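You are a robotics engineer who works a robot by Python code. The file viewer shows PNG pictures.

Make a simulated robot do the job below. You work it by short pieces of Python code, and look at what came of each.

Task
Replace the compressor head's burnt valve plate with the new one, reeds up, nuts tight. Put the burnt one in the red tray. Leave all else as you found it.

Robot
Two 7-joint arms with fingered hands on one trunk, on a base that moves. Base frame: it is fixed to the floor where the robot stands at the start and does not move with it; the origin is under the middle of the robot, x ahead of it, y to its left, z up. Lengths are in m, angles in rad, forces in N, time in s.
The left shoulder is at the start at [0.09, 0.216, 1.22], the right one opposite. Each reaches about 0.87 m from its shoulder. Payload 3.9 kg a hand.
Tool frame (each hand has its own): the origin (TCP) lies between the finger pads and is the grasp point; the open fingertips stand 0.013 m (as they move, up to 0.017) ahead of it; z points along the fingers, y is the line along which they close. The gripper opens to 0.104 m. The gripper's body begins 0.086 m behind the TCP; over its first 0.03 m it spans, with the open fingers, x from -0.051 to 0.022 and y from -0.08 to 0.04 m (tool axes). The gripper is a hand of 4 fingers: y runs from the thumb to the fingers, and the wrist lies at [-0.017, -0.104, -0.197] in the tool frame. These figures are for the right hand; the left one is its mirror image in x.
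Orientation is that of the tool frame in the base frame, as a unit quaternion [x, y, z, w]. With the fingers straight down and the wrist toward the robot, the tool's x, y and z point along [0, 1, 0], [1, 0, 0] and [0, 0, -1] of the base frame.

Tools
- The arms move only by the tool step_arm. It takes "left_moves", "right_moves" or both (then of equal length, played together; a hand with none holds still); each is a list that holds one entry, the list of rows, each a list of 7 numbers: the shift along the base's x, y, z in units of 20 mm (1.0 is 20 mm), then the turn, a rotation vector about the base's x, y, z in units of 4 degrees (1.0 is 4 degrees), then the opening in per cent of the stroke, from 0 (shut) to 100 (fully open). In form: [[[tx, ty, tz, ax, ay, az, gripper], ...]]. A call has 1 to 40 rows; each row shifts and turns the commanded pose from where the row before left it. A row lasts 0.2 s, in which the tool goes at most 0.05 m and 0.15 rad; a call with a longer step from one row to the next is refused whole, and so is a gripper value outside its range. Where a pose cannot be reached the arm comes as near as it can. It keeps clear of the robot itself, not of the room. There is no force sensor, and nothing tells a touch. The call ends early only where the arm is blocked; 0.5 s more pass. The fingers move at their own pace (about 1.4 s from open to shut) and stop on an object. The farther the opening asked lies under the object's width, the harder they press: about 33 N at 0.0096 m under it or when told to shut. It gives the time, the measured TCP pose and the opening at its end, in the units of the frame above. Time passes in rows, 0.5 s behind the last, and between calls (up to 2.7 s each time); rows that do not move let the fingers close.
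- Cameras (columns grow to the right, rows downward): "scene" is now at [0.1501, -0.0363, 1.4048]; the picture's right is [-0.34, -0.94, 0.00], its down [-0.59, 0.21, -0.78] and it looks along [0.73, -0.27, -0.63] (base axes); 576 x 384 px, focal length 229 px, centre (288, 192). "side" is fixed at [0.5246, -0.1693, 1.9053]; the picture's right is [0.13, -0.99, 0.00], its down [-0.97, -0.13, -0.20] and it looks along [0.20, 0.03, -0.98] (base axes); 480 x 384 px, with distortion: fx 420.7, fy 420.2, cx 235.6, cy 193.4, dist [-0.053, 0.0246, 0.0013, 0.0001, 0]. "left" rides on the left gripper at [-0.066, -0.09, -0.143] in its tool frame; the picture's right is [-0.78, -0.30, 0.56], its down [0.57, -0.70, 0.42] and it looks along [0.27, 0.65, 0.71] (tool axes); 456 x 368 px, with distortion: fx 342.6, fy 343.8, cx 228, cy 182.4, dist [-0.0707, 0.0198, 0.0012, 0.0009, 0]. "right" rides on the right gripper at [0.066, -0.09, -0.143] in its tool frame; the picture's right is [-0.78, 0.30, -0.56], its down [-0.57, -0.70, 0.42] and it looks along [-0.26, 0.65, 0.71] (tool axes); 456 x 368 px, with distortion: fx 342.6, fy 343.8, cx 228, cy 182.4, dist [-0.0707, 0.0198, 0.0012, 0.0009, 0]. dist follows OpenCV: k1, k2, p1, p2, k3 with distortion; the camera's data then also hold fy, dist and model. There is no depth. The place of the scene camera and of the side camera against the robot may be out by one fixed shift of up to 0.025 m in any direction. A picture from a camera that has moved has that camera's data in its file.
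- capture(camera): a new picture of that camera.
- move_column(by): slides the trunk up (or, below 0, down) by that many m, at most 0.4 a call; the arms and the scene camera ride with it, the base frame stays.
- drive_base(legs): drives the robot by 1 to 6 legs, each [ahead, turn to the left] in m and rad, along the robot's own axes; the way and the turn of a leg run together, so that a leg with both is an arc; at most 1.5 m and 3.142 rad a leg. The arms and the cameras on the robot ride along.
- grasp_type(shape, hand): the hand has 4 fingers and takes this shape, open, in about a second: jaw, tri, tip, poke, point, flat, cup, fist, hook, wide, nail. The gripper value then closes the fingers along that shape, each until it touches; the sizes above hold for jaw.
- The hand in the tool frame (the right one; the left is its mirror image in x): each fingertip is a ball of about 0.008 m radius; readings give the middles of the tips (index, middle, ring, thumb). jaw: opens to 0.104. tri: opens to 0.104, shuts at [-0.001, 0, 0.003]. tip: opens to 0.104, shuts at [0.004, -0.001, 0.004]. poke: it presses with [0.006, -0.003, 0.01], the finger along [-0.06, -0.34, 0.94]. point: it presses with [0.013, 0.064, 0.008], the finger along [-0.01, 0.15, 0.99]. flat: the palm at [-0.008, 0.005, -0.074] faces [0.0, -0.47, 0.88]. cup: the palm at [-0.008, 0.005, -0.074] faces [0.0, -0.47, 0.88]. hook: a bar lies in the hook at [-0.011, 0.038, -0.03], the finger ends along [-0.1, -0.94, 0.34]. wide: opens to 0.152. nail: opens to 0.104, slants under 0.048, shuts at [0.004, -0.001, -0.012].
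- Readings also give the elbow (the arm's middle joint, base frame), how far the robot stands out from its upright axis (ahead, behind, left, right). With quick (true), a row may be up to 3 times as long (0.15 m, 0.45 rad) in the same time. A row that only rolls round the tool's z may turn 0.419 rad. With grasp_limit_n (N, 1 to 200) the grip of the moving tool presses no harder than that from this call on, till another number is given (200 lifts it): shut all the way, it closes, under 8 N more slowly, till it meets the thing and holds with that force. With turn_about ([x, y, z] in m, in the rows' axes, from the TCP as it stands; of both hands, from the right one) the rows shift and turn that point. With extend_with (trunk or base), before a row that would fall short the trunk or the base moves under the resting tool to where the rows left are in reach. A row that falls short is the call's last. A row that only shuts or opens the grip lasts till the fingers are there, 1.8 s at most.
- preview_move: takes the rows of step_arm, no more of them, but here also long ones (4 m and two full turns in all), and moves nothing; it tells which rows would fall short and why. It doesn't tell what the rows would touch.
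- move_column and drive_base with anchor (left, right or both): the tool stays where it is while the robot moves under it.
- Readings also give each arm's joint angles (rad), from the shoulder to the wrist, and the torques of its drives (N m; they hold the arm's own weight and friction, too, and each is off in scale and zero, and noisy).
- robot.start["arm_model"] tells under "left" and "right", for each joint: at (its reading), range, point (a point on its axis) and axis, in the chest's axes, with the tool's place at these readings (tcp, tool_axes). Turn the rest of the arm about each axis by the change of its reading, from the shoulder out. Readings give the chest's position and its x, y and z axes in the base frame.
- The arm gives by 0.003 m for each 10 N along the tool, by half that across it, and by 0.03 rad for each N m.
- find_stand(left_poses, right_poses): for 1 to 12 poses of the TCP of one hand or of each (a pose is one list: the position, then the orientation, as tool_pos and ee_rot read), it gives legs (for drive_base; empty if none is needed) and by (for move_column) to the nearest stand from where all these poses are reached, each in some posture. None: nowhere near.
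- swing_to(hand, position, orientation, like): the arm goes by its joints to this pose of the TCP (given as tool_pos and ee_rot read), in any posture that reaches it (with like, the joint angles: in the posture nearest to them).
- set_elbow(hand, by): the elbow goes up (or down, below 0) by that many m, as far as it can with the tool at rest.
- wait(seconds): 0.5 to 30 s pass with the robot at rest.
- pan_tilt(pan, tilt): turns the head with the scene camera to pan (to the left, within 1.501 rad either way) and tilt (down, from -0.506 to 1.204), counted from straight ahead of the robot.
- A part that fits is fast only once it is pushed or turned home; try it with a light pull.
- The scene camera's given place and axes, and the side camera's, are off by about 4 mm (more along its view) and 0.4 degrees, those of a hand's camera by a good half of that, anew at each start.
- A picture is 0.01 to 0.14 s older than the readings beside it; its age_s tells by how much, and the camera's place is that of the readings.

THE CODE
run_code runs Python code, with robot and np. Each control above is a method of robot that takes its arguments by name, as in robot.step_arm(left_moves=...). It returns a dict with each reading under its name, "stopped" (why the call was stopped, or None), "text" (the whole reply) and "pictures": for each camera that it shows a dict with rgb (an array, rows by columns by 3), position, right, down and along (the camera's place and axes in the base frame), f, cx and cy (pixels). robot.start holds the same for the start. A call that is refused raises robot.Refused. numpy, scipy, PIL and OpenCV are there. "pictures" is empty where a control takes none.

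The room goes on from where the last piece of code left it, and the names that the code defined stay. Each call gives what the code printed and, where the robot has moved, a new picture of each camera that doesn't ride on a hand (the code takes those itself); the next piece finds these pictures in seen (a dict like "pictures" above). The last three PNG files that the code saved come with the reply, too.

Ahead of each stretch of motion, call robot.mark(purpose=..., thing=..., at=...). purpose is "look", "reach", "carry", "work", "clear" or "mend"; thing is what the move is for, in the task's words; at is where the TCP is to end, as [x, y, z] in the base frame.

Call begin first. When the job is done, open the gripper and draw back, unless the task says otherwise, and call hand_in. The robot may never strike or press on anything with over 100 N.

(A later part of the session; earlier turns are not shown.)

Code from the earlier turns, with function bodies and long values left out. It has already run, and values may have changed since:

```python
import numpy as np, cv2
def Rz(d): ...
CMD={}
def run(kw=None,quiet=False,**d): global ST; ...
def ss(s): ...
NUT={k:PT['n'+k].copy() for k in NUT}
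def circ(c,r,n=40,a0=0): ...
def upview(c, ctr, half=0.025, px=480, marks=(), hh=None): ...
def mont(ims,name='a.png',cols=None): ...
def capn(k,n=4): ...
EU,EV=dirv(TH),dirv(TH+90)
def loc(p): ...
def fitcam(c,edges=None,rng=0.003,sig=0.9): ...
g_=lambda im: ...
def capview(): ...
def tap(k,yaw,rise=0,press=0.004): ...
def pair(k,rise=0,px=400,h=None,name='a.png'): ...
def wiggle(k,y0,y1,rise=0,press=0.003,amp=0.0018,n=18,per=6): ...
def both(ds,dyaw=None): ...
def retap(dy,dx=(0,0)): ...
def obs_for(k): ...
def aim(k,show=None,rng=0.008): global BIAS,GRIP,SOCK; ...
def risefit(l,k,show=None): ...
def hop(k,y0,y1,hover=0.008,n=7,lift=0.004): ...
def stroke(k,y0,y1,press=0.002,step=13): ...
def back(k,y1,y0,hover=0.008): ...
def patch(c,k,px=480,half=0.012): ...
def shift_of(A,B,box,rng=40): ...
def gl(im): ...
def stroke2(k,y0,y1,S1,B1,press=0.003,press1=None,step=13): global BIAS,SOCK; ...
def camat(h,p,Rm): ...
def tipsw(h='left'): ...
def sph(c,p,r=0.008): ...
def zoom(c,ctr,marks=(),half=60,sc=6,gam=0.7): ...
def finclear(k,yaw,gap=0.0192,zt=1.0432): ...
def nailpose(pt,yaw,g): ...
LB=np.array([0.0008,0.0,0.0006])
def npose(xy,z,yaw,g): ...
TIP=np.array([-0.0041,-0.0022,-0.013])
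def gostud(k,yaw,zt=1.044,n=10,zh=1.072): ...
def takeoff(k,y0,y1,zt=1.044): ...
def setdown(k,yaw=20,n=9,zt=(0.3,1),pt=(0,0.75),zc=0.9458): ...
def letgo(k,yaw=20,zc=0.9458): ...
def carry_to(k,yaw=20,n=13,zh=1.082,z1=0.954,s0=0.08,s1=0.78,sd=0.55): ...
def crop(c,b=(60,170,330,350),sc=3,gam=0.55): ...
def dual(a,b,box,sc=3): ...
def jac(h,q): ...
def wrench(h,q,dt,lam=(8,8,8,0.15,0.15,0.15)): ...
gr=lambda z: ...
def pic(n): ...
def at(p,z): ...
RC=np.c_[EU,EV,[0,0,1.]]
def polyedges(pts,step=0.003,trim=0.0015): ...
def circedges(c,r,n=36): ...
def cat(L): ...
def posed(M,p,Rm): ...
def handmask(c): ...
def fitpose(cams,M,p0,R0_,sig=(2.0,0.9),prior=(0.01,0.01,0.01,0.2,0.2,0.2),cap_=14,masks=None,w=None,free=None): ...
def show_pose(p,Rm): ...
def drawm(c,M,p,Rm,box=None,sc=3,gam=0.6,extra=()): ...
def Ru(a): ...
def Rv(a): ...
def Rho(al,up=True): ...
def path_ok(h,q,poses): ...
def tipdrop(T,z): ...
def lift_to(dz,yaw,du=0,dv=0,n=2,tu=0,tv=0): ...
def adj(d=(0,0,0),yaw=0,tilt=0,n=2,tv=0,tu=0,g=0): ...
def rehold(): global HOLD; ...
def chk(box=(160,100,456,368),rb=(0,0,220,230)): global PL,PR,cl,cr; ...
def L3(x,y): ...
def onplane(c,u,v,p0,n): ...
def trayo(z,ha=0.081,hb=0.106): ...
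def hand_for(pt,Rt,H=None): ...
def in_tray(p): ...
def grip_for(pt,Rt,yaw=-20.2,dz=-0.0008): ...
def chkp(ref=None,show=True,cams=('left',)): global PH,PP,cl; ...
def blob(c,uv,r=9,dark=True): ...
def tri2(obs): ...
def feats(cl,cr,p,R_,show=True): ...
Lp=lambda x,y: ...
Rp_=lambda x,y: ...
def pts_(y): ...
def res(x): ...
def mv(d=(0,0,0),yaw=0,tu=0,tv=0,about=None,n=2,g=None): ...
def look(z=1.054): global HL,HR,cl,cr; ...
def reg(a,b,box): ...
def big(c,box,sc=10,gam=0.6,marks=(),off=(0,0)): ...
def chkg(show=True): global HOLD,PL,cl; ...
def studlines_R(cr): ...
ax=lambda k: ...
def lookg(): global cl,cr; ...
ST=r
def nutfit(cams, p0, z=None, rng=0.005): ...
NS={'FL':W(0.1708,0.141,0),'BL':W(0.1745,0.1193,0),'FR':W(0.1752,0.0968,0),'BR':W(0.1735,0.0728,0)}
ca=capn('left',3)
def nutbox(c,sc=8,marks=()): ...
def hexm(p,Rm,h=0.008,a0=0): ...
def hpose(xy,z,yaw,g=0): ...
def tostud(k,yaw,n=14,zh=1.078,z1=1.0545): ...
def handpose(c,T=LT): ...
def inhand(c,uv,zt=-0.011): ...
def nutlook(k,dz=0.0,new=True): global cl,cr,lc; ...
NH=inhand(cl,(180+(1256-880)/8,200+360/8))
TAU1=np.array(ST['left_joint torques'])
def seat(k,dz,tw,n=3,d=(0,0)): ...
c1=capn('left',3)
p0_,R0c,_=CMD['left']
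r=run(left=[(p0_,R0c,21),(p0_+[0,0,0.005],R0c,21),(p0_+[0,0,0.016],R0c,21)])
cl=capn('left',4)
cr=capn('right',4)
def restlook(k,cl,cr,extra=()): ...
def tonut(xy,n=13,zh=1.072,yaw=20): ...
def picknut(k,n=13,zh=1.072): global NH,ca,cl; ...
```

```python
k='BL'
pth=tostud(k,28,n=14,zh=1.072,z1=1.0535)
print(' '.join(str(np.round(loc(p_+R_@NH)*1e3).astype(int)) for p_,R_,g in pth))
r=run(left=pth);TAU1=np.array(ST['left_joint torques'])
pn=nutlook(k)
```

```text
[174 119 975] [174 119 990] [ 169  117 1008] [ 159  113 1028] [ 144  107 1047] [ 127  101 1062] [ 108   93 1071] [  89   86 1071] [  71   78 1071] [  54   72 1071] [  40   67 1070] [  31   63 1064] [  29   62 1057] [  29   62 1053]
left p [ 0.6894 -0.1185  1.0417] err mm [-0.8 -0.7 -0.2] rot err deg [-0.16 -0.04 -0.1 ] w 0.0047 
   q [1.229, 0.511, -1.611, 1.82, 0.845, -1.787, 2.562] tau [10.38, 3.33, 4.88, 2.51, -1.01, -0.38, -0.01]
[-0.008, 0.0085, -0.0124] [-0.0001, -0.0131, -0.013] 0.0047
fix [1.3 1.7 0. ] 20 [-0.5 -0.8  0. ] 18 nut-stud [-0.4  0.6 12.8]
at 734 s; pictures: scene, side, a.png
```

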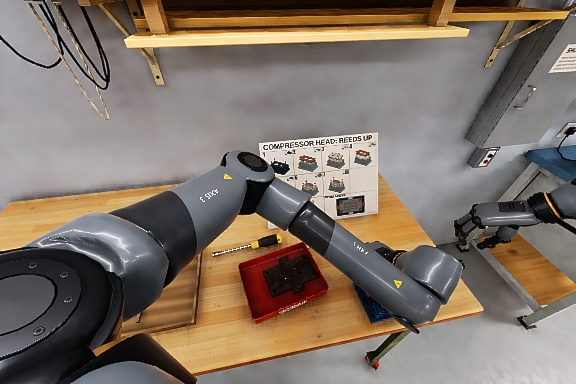

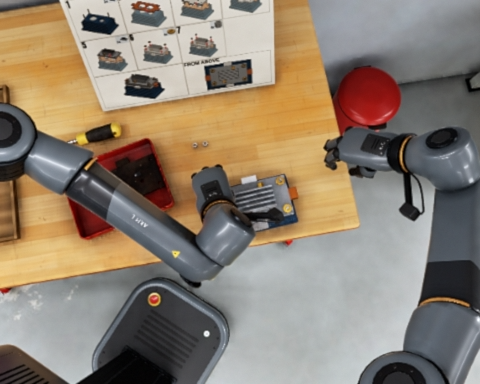

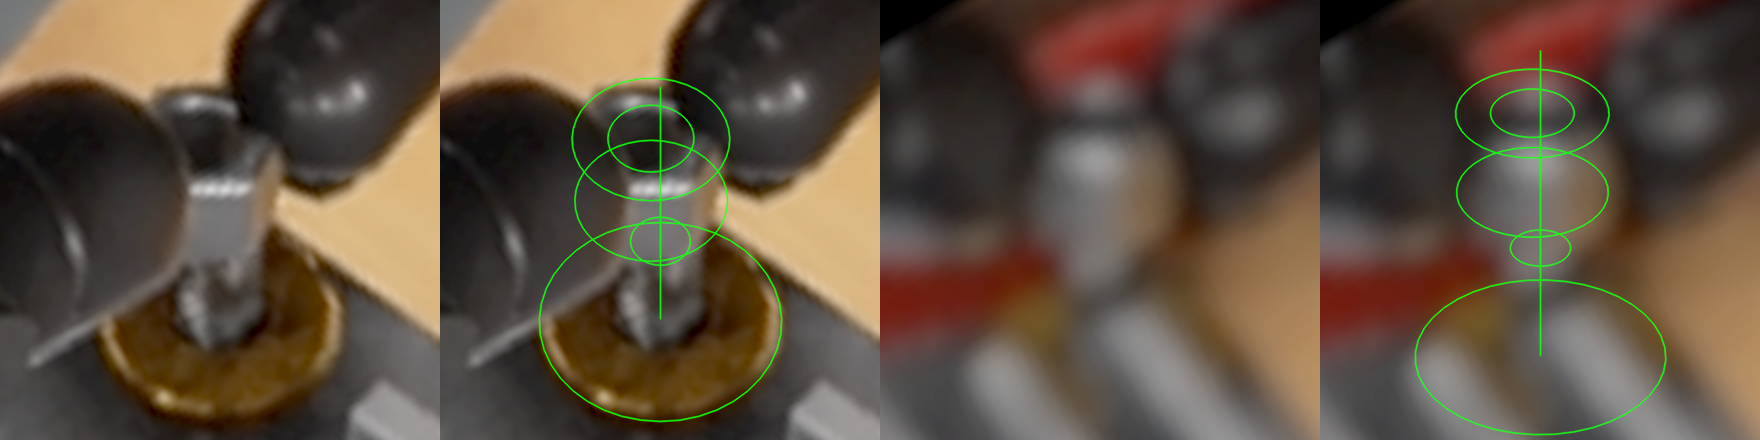

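```python
robot.mark(purpose='work',thing='nut',at=list(map(float,CMD['left'][0]+[0,0,-0.0105])))
r=run(left=seat(k,10.5,-30,n=4,d=(0.1,-0.6)))
print(wrench('left',r['left_joint angles'],np.array(r['left_joint torques'])-TAU1)[0])
pn=nutlook(k);mont([nutbox(cl)],'b.png')
```

```text
left p [ 0.6924 -0.12    1.0314] err mm [-1.1 -0.7  0. ] rot err deg [ 0.08  0.08 -0.11] w 0.005 
   q [1.279, 0.663, -1.761, 1.958, 0.614, -1.47, 2.217] tau [9.63, 4.33, 4.45, 1.92, -0.95, -0.47, 0.01]
[ 1.48 -0.14 -1.56 -0.07  0.04 -0.02]
[-0.008, 0.0085, -0.0124] [-0.0005, -0.0131, -0.0127] 0.005
fix [0.8 1.1 0. ] 18 [-0.6 -0.5  0. ] 19 nut-stud [ 0.  -0.1  2.2]
at 736 s; pictures: scene, side, a.png, b.png
```

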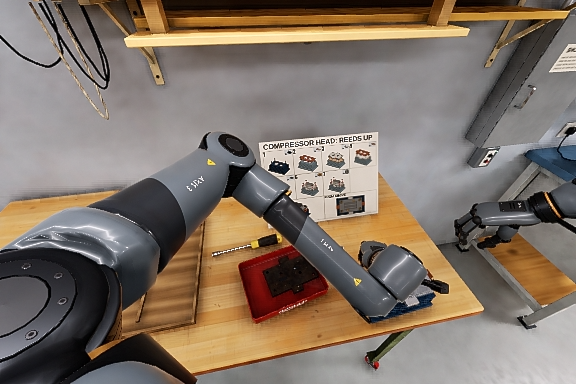

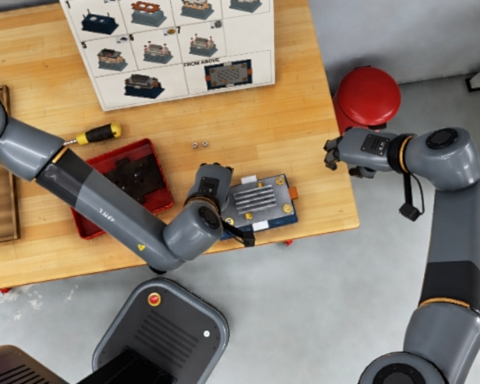

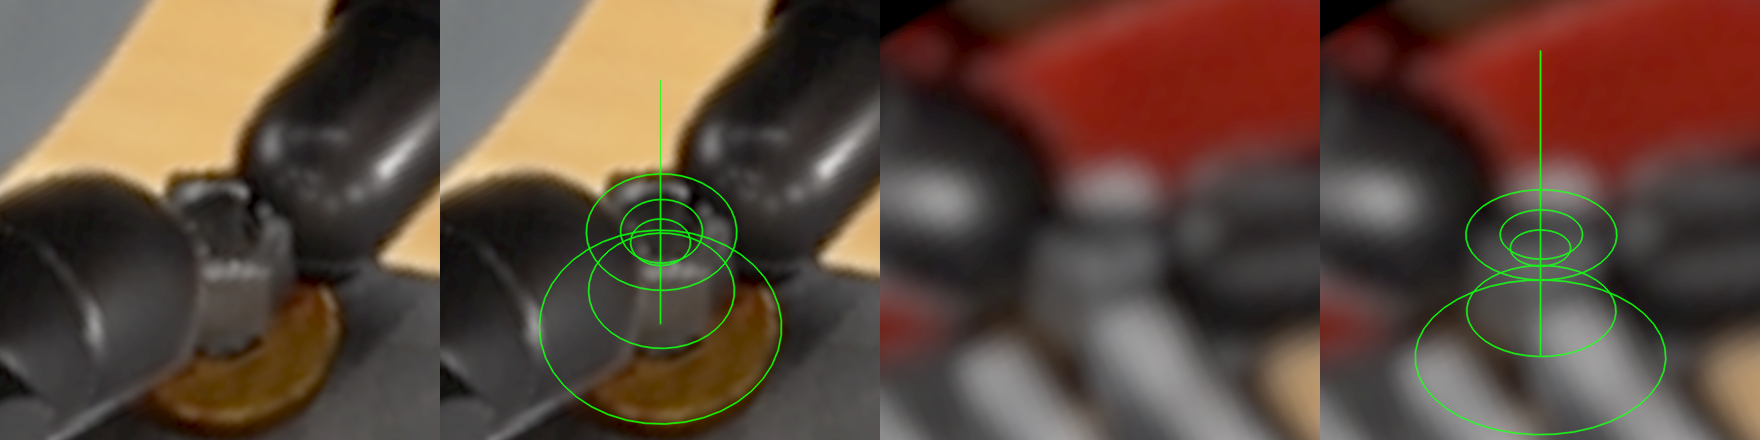

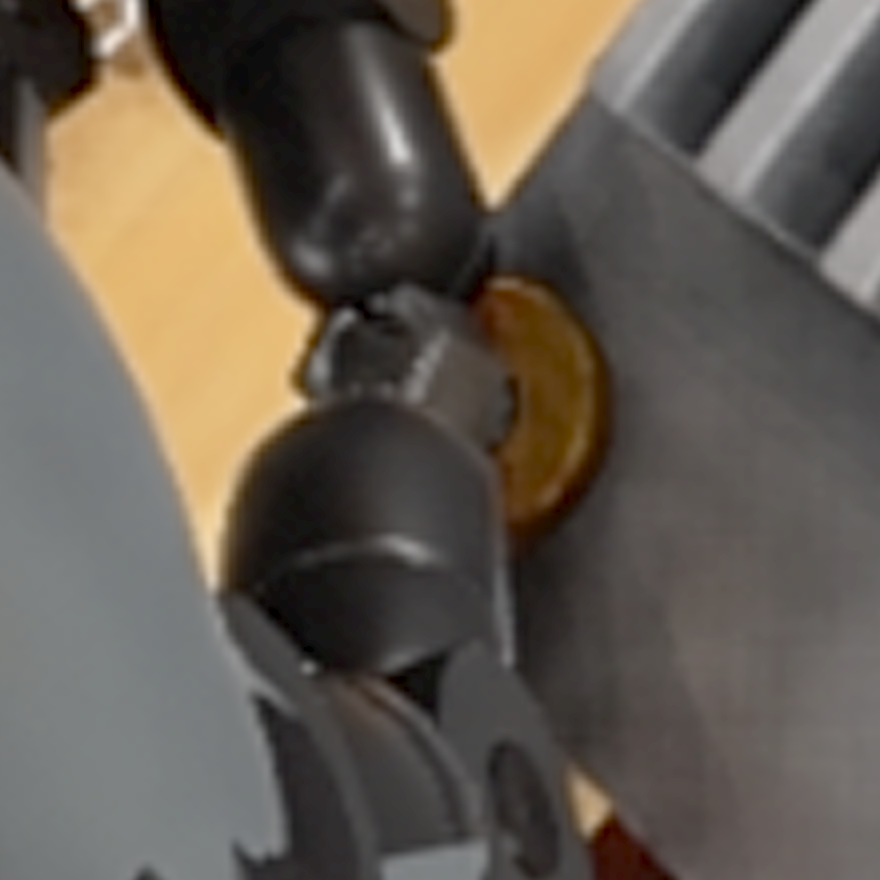

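```python
def release(k):
    global cl,cr
    p0_,R0c,_=CMD['left']
    robot.mark(purpose='clear',thing='nut',at=list(map(float,p0_+[0,0,0.016])))
    r=run(left=[(p0_,R0c,21),(p0_+[0,0,0.005],R0c,21),(p0_+[0,0,0.016],R0c,21)],quiet=True)
    cl=capn('left',4);cr=capn('right',4)
    mont(restlook(k,cl,cr),'b.png')
release('BL')
picknut('FR',n=12,zh=1.068)
```

```text
[  33   63 1064] [  43   65 1067] [  59   69 1067] [  78   74 1067] [  99   79 1067] [ 121   84 1067] [ 141   89 1056] [ 158   93 1036] [ 171   96 1012] [175  98 989] [175  98 969] [175  98 957]
left p [ 0.8139 -0.035   0.9357] err mm [-0.6 -0.6  2.5] rot err deg [-0.07 -0.09  0.11] w 0.0082 
   q [1.119, 0.679, -1.784, 1.559, 0.634, -1.302, 2.316] tau [9.5, 3.87, 2.87, 1.51, -0.2, -0.11, -0.11]
[-0.008, 0.0087, -0.012] [-0.0004, -0.015, -0.0131] 0.0082
left p [ 0.815  -0.0346  0.956 ] err mm [ 0.5 -0.2  1.6] rot err deg [-0.09  0.07  0.2 ] w 0.0059 
   q [1.138, 0.717, -1.761, 1.62, 0.649, -1.337, 2.302] tau [11.24, 4.44, 4.16, 1.08, -0.85, -0.38, -0.05]
[-0.0081, 0.0073, -0.0126] [-0.0011, -0.0139, -0.0144] 0.0059
at 743 s; pictures: scene, side, b.png, a.png
```

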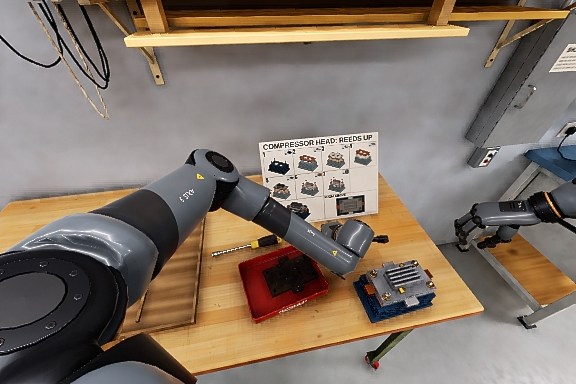

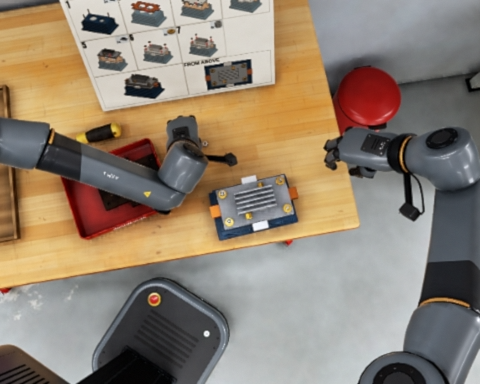

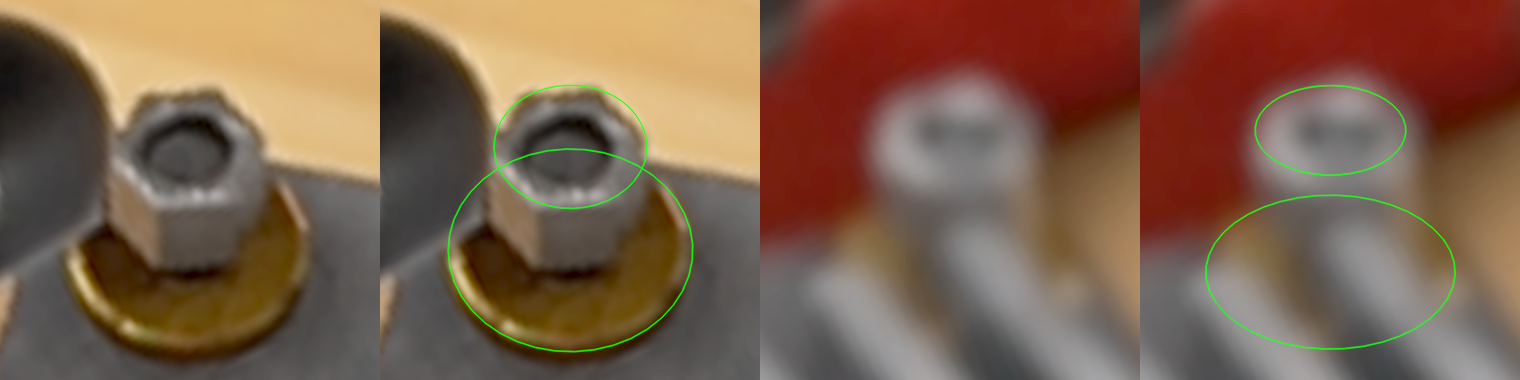

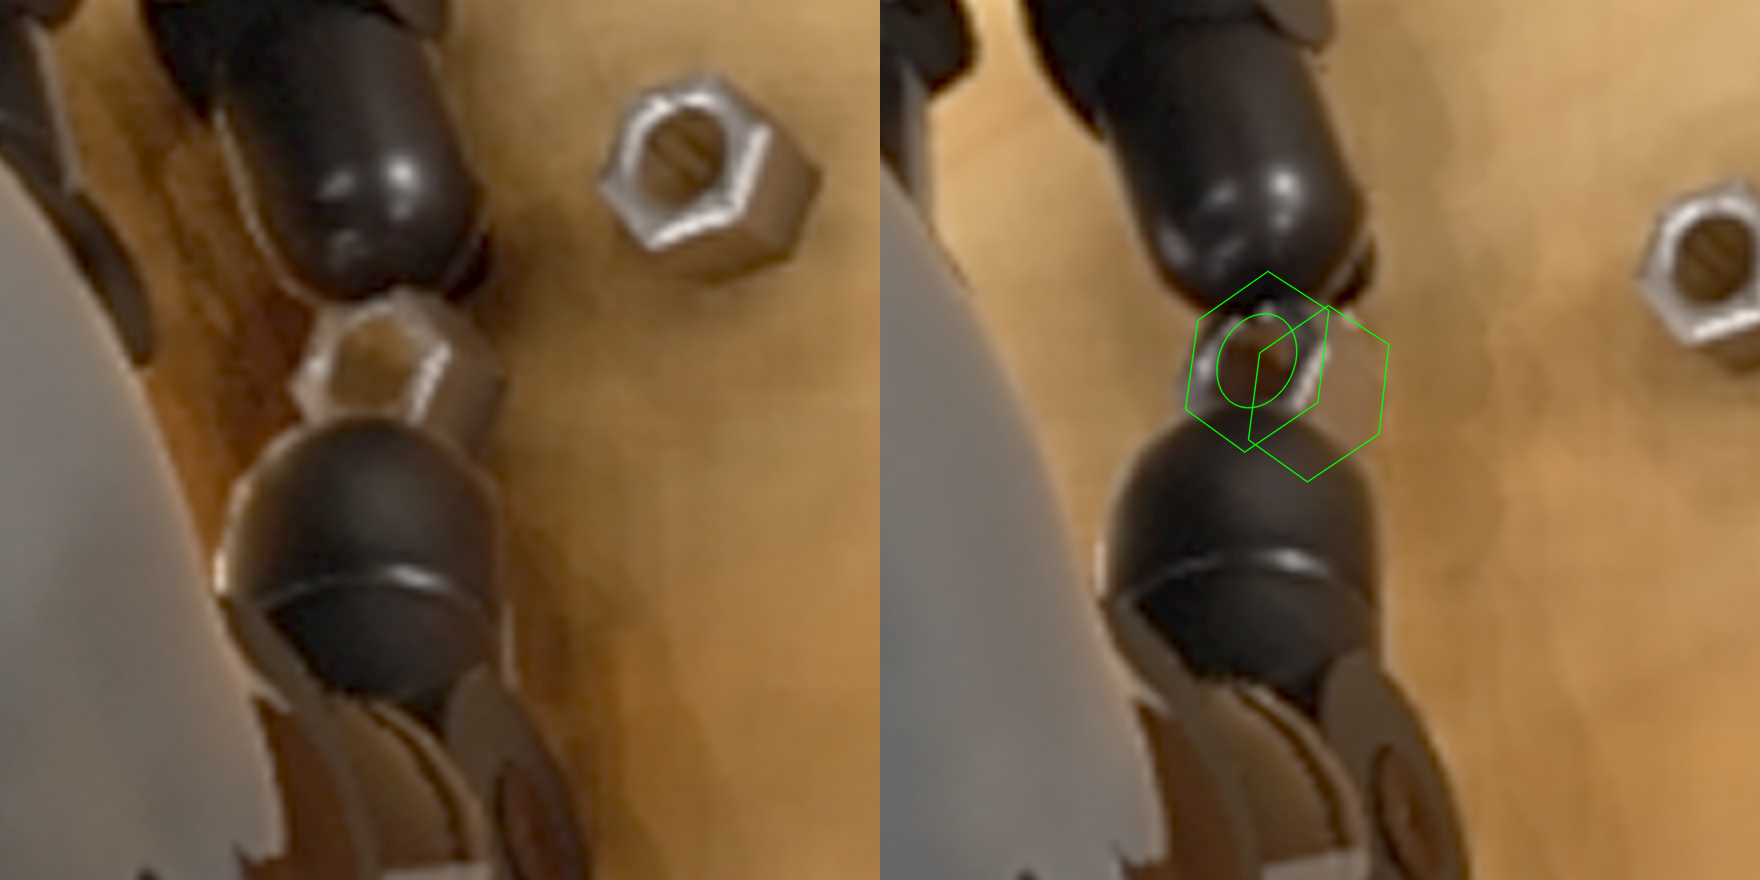

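```python
def tostud2(k,yaw,n=17,zh=1.074,z1=1.0535):
    p0,Ra,g=CMD['left'];t0=p0+Ra@NH+LB;y0=np.degrees(np.arctan2(Ra[1,1],Ra[0,1]));out=[]
    for i in range(1,n+1):
        s=i/n;a=ss((s-0.12)/(0.84-0.12));z=t0[2]+(zh-t0[2])*ss(s/0.45)+(z1-zh)*ss((s-0.79)/0.21)
        out.append(hpose(t0[:2]+(NUT[k][:2]-t0[:2])*a,z,y0+(yaw-y0)*a))
    return out
k='FR'
pth=tostud2(k,15,n=18)
print(' '.join(str(np.round(loc(p_+R_@NH)*1e3).astype(int)) for p_,R_,g in pth))
r=run(left=pth);TAU1=np.array(ST['left_joint torques'])
pn=nutlook(k)
```

```text
[174  96 973] [174  96 985] [ 168   92 1001] [ 157   83 1019] [ 142   72 1036] [ 125   58 1052] [ 106   43 1065] [  85   28 1073] [  64   12 1073] [  44   -4 1073] [  24  -20 1073] [   6  -33 1073] [  -9  -45 1073] [ -22  -55 1073] [ -30  -61 1070] [ -31  -62 1064] [ -31  -62 1057] [ -31  -62 1053]
left p [ 0.6785 -0.256   1.0424] err mm [-1.1 -0.8  0.5] rot err deg [0.05 0.25 0.02] w 0.0055 
   q [1.351, 0.113, -1.63, 1.316, 0.881, -1.611, 2.292] tau [11.18, 3.19, 4.46, 0.69, -1.08, -0.3, -0.02]
[-0.0081, 0.0073, -0.0126] [-0.0009, -0.0138, -0.0142] 0.0055
fix [ 0.8 -0.8  0. ] 11 [-1.9  3.8  0. ] 9 nut-stud [-1.5 -0.7 13.2]
at 747 s; pictures: scene, side, a.png
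```

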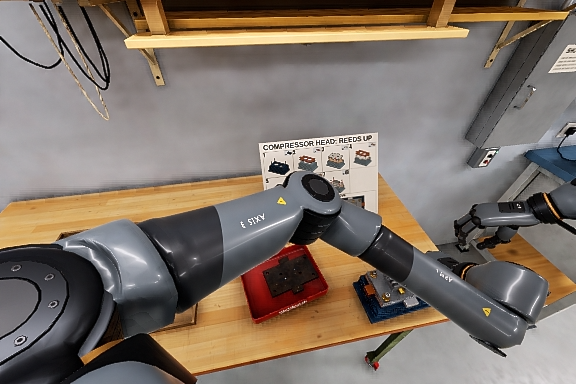

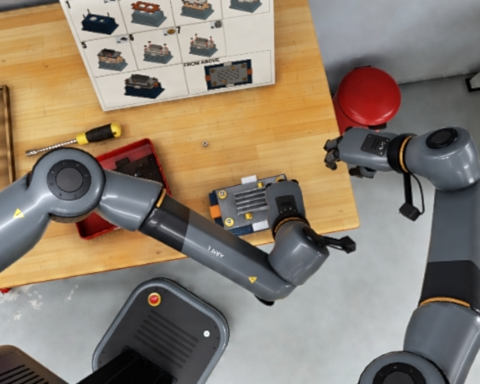

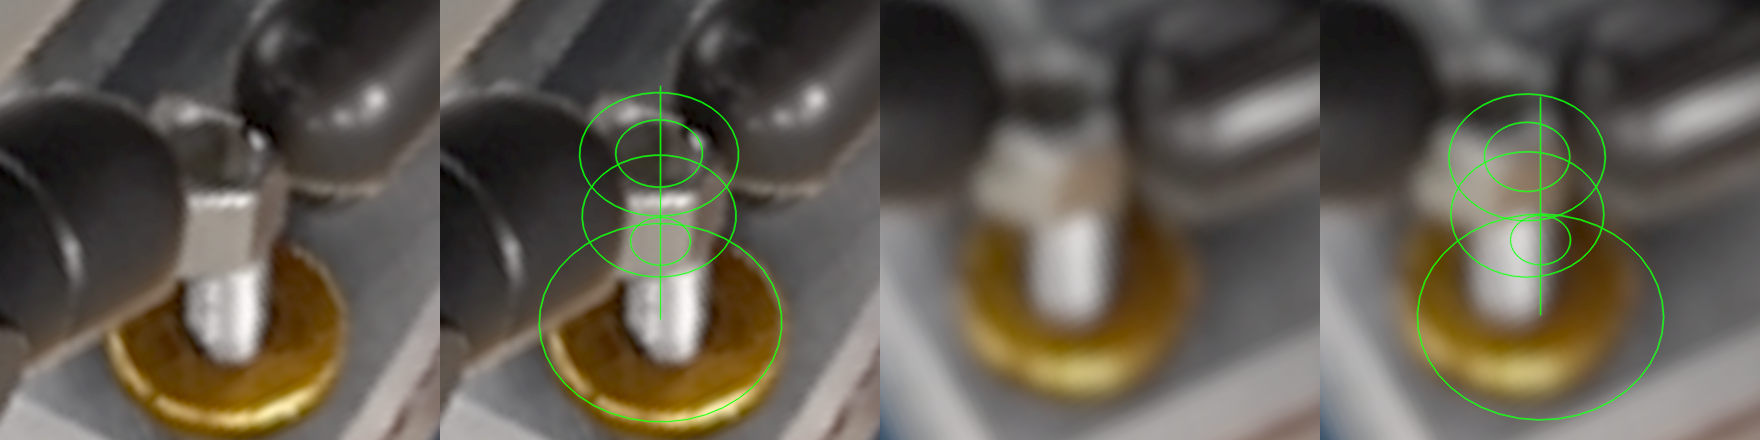

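```python
robot.mark(purpose='work',thing='nut',at=list(map(float,CMD['left'][0]+[0,0,-0.0105])))
pth=mv((1.4,-0.1,-2.5),n=1);c_=CMD['left'];CMD['left']=list(pth[-1]);pth+=seat(k,8.0,-30,n=3);CMD['left']=c_
r=run(left=pth)
print(wrench('left',r['left_joint angles'],np.array(r['left_joint torques'])-TAU1)[0])
pn=nutlook(k);mont([nutbox(cl)],'b.png')
```

```text
left p [ 0.6825 -0.2574  1.033 ] err mm [-1.3 -1.   1.6] rot err deg [-0.18 -0.14 -0.11] w 0.0056 
   q [1.384, 0.302, -1.747, 1.539, 0.716, -1.288, 1.997] tau [10.2, 4.15, 4.3, 0.94, -0.54, -0.37, -0.08]
[ 0.57  2.04  0.    0.08  0.28 -0.04]
[-0.0081, 0.0073, -0.0126] [-0.0009, -0.0138, -0.0142] 0.0056
fix [-1.  -2.3  0. ] 10 [-2.   3.8  0. ] 8 nut-stud [-1.   0.2  3.2]
at 749 s; pictures: scene, side, a.png, b.png
```

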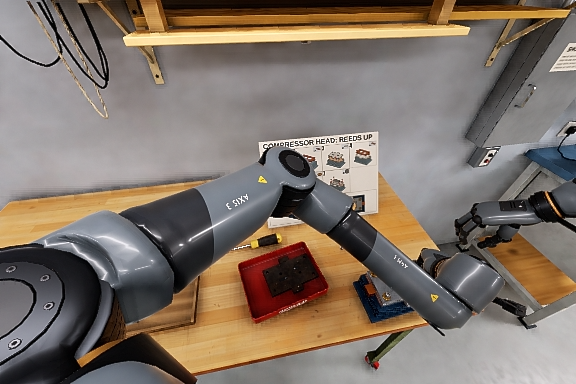

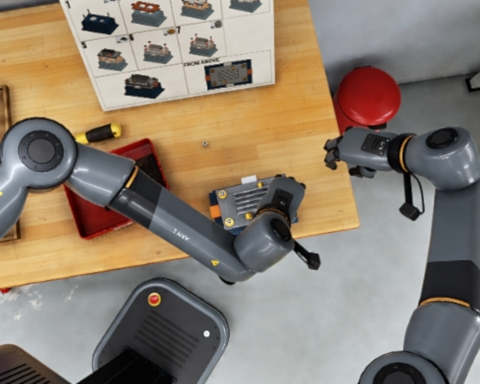

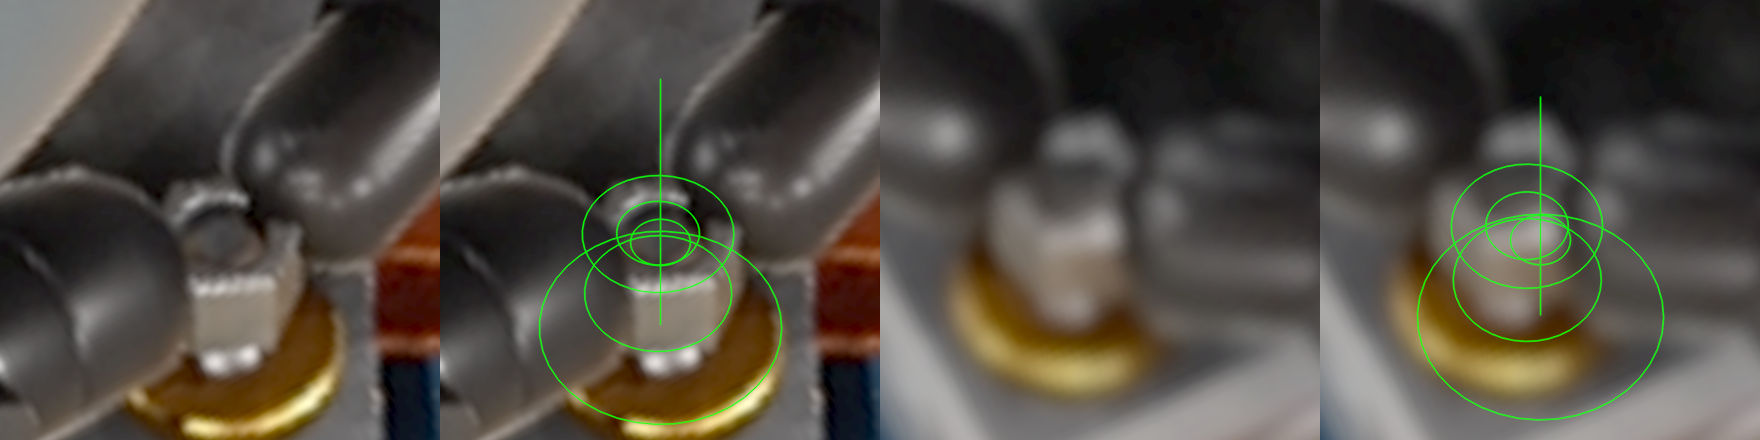

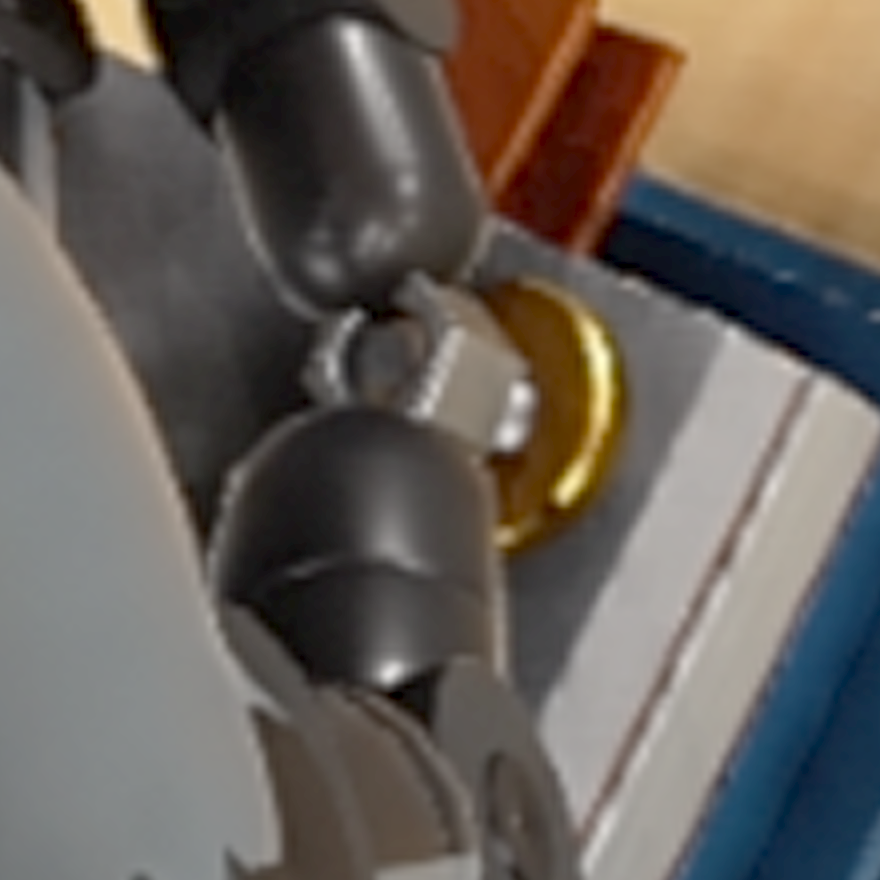

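```python
release('FR')
picknut('BR',n=15,zh=1.076)
```

```text
[ -27  -61 1066] [ -17  -54 1074] [  -2  -44 1075] [  17  -31 1075] [  39  -17 1075] [  62   -1 1075] [  86   15 1075] [ 109   31 1072] [ 131   45 1059] [ 150   58 1042] [ 164   67 1022] [ 174   74 1001] [174  74 982] [174  74 967] [174  74 957]
left p [ 0.8223 -0.0575  0.9356] err mm [ 0.8 -0.1  2.4] rot err deg [-0.04 -0.25 -0.21] w 0.0086 
   q [1.15, 0.606, -1.801, 1.471, 0.677, -1.283, 2.3] tau [9.88, 3.4, 3.07, 0.78, -0.22, 0.0, -0.12]
[-0.0079, 0.0083, -0.0121] [-0.0011, -0.0149, -0.0148] 0.0086
left p [ 0.8209 -0.0586  0.9543] err mm [-0.6 -1.2 -0.1] rot err deg [-0.07 -0.09 -0.21] w 0.0049 
   q [1.183, 0.641, -1.791, 1.536, 0.7, -1.314, 2.297] tau [11.24, 4.14, 3.9, 0.31, -0.81, -0.3, 0.0]
[-0.0079, 0.0076, -0.0116] [-0.0001, -0.0137, -0.0132] 0.0049
at 756 s; pictures: scene, side, b.png, a.png
```

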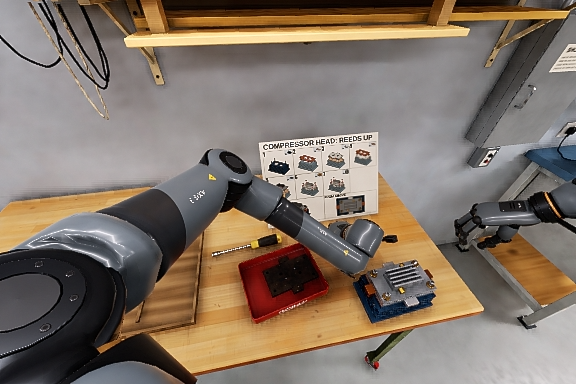

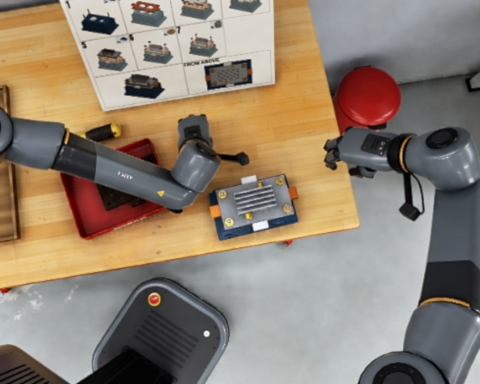

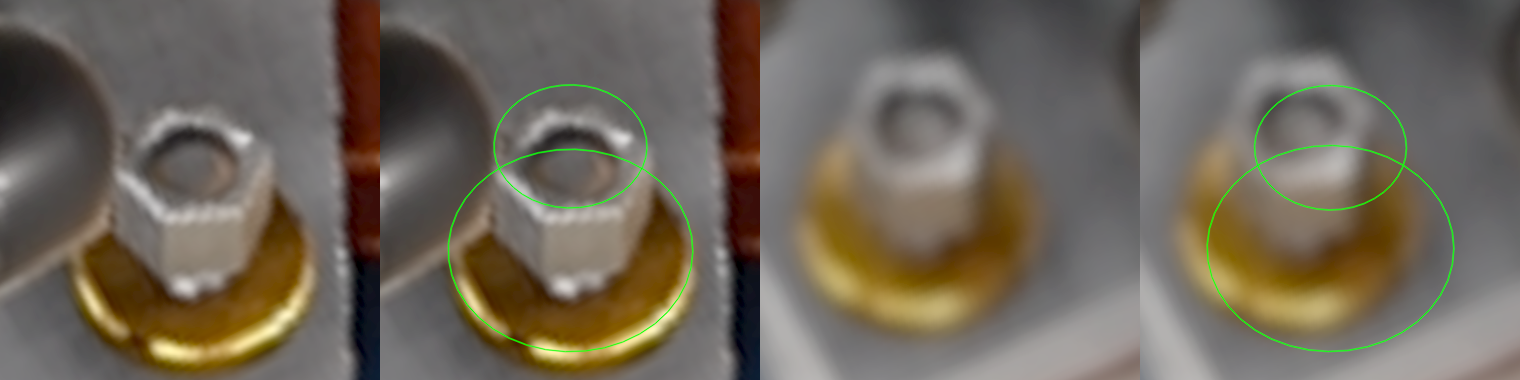

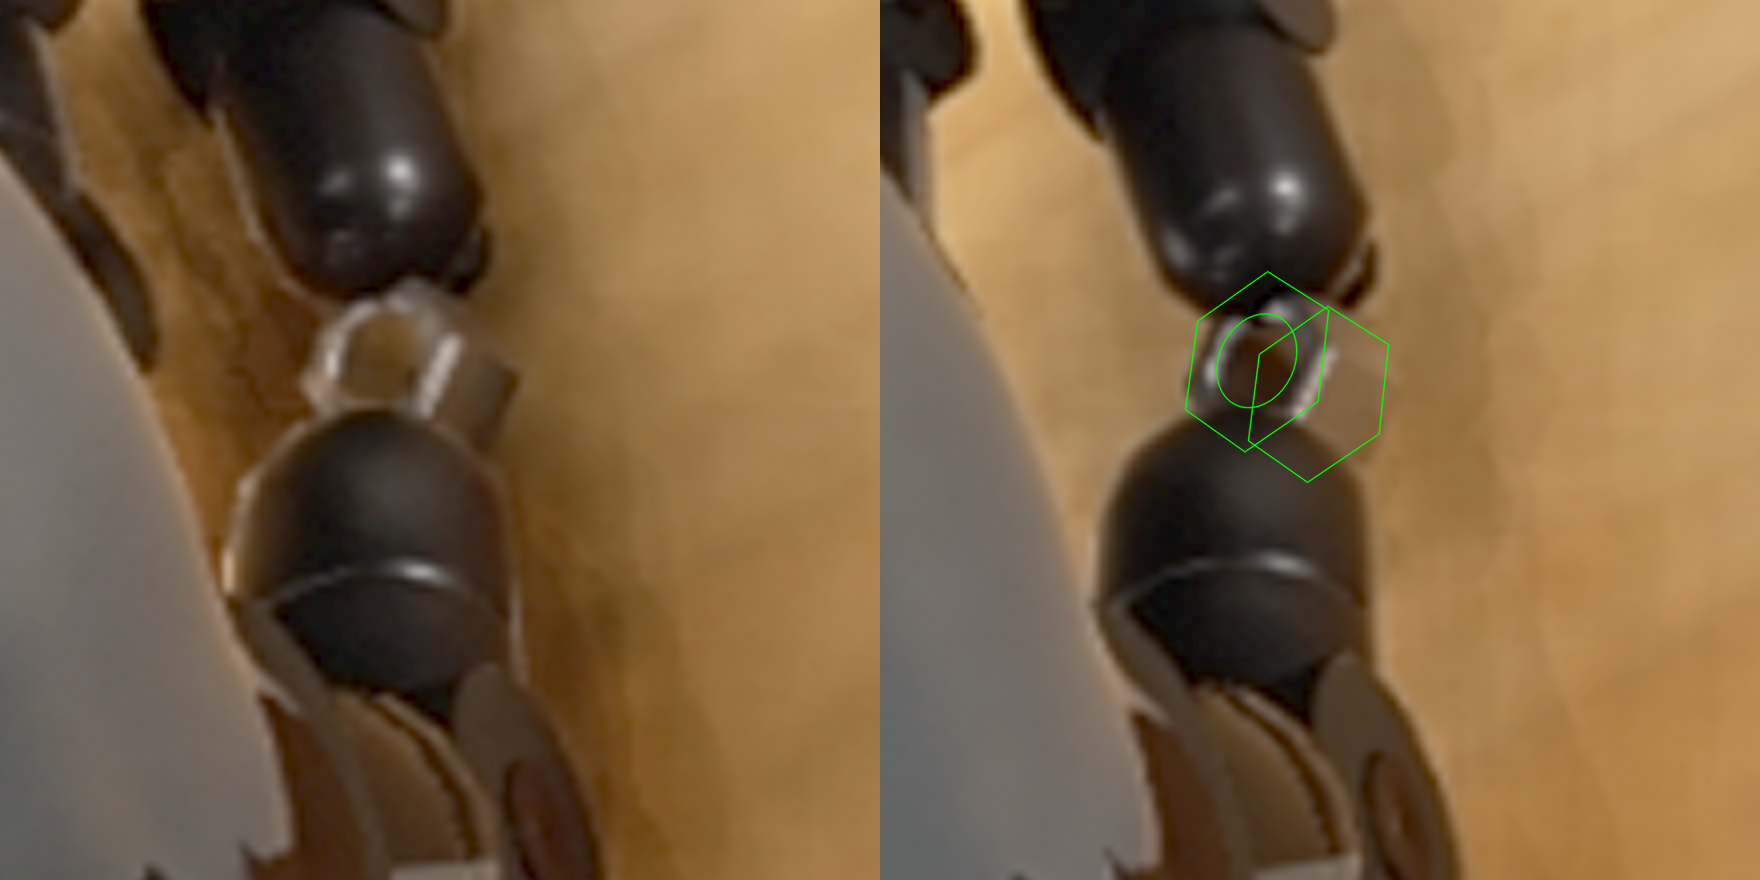

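```python
k='BR'
NH=inhand(cl,(180+(1263-880)/8,200+363/8));print(NH)
pth=tostud2(k,27,n=15,zh=1.072)
for p_ in pth: p_[0][:]+=0.0008*EU
print(' '.join(str(np.round(loc(p_+R_@NH)*1e3).astype(int)) for p_,R_,g in pth))
r=run(left=pth);TAU1=np.array(ST['left_joint torques'])
pn=nutlook(k)
```

```text
[-0.0057 -0.0036 -0.011 ]
[173  72 975] [172  71 991] [ 164   64 1011] [ 153   53 1031] [ 138   40 1050] [ 122   25 1065] [ 105    8 1071] [  87   -8 1071] [  71  -24 1071] [  56  -38 1071] [  43  -50 1071] [  34  -58 1071] [  30  -62 1065] [  30  -62 1058] [  30  -62 1053]
left p [ 0.7348 -0.234   1.0415] err mm [-0.5 -1.2 -0.4] rot err deg [-0.16 -0.04 -0.34] w 0.0053 
   q [1.372, 0.134, -1.637, 1.189, 0.976, -1.611, 2.342] tau [12.08, 3.75, 4.19, 0.39, -0.96, -0.44, 0.0]
[-0.0079, 0.0076, -0.0116] [-0.0007, -0.0139, -0.0138] 0.0053
fix [ 0.9 -0.2  0. ] 14 [-0.6 -1.1  0. ] 11 nut-stud [-0.9 -0.9 12.8]
at 760 s; pictures: scene, side, a.png
```

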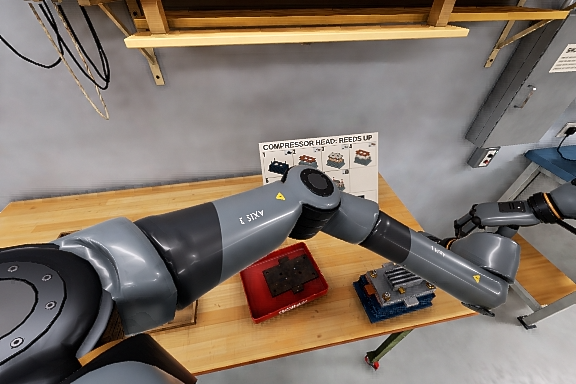

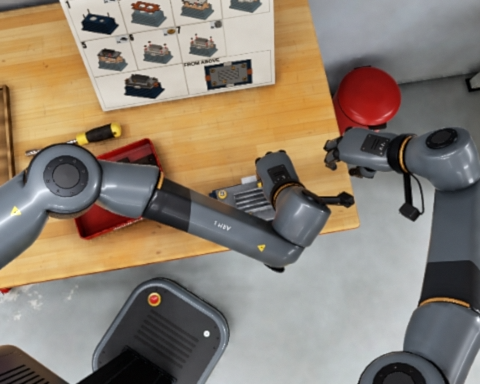

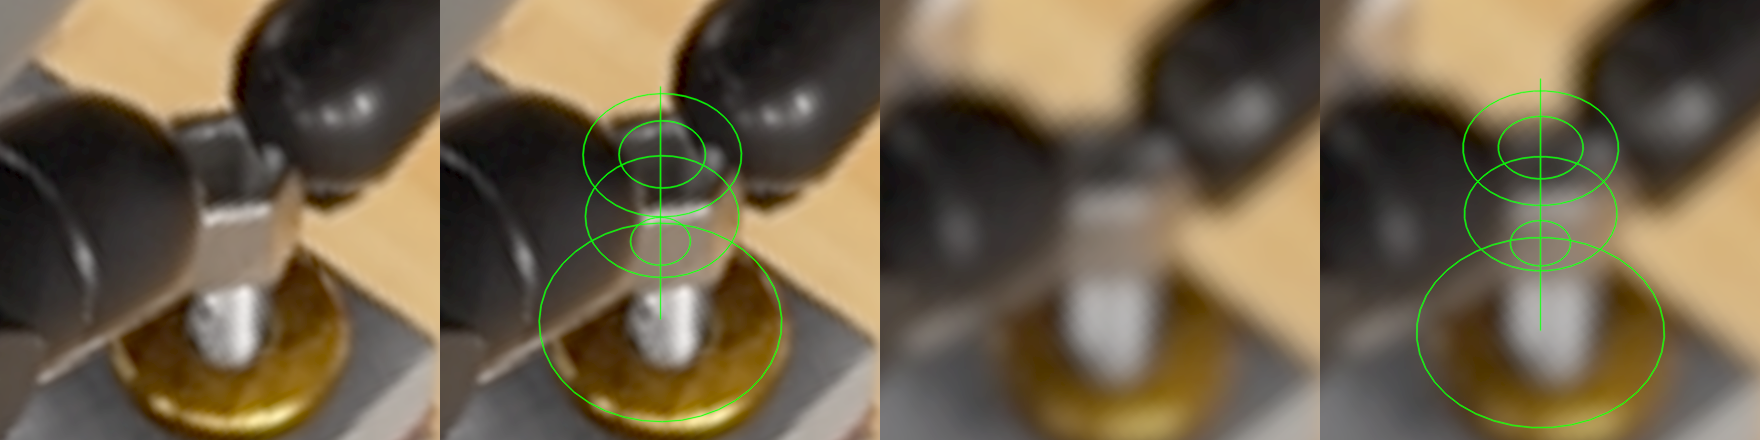

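```python
robot.mark(purpose='work',thing='nut',at=list(map(float,CMD['left'][0]+[0,0,-0.0105])))
pth=mv((0.9,0.3,-2.5),n=1);c_=CMD['left'];CMD['left']=list(pth[-1]);pth+=seat(k,8.0,-8,n=3);CMD['left']=c_
r=run(left=pth)
print(wrench('left',r['left_joint angles'],np.array(r['left_joint torques'])-TAU1)[0])
pn=nutlook(k);mont([nutbox(cl)],'b.png')
```

```text
left p [ 0.7362 -0.2332  1.034 ] err mm [-0.7 -0.8  2.6] rot err deg [ 0.13  0.19 -0.04] w 0.0063 
   q [1.361, 0.178, -1.665, 1.251, 0.92, -1.538, 2.264] tau [10.31, 2.84, 3.38, -0.09, -0.75, 0.0, -0.02]
[ 0.44 -2.27 -4.7   0.08 -0.1  -0.01]
[-0.0081, 0.007, -0.0132] [-0.0007, -0.0139, -0.0138] 0.0063
fix [ 0.9 -1.8  0. ] 13 [-3.   3.5  0. ] 8 nut-stud [ 0.4 -0.1  4. ]
at 762 s; pictures: scene, side, a.png, b.png
```

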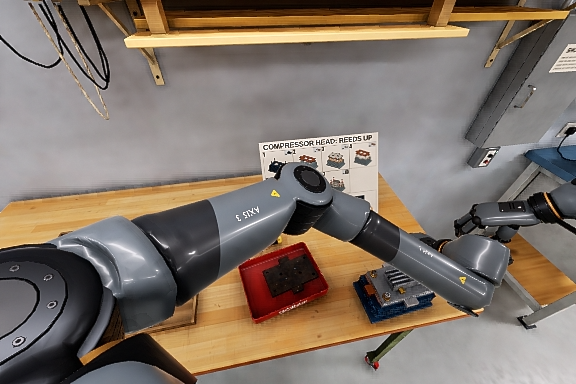

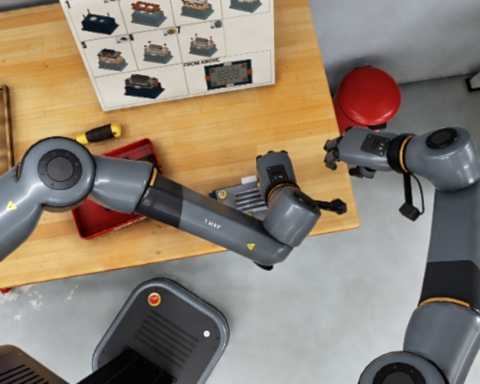

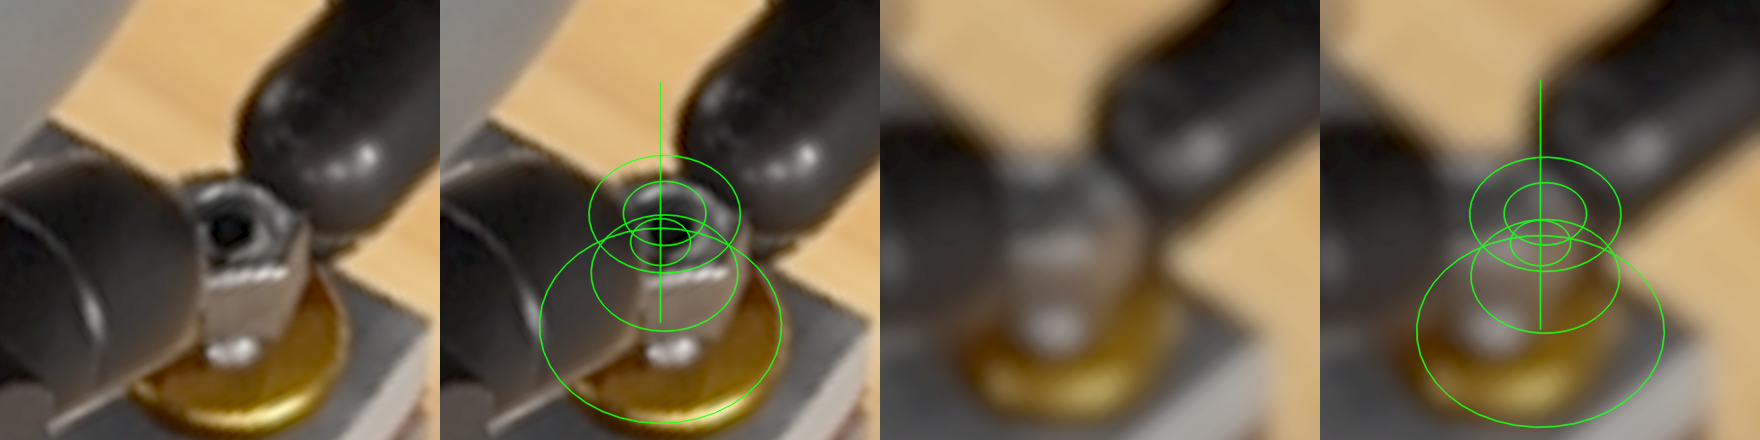

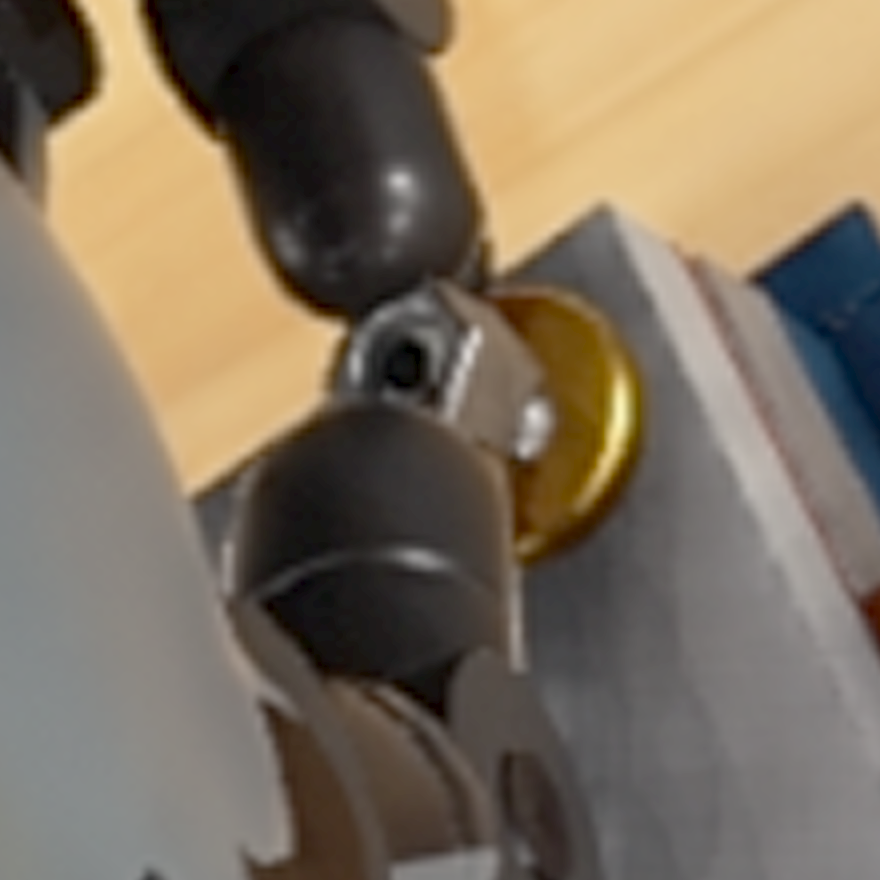

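```python
CMD['left'][0]=CMD['left'][0].copy()
p0_,R0c,_=CMD['left']
robot.mark(purpose='clear',thing='nut',at=list(map(float,p0_+[0,0,0.018])))
r=run(left=[(p0_+[0,0,0.001],R0c,0),(p0_+[0,0,0.001],R0c,21),(p0_+[0,0,0.007],R0c,21),(p0_+[0,0,0.018],R0c,21)],quiet=True)
cl=capn('left',4);cr=capn('right',4)
mont(restlook('BR',cl,cr),'b.png')
mont([big(cr,(20,0,200,180),sc=5)],'a.png')
```

```text
at 764 s; pictures: scene, side, b.png, a.png
```

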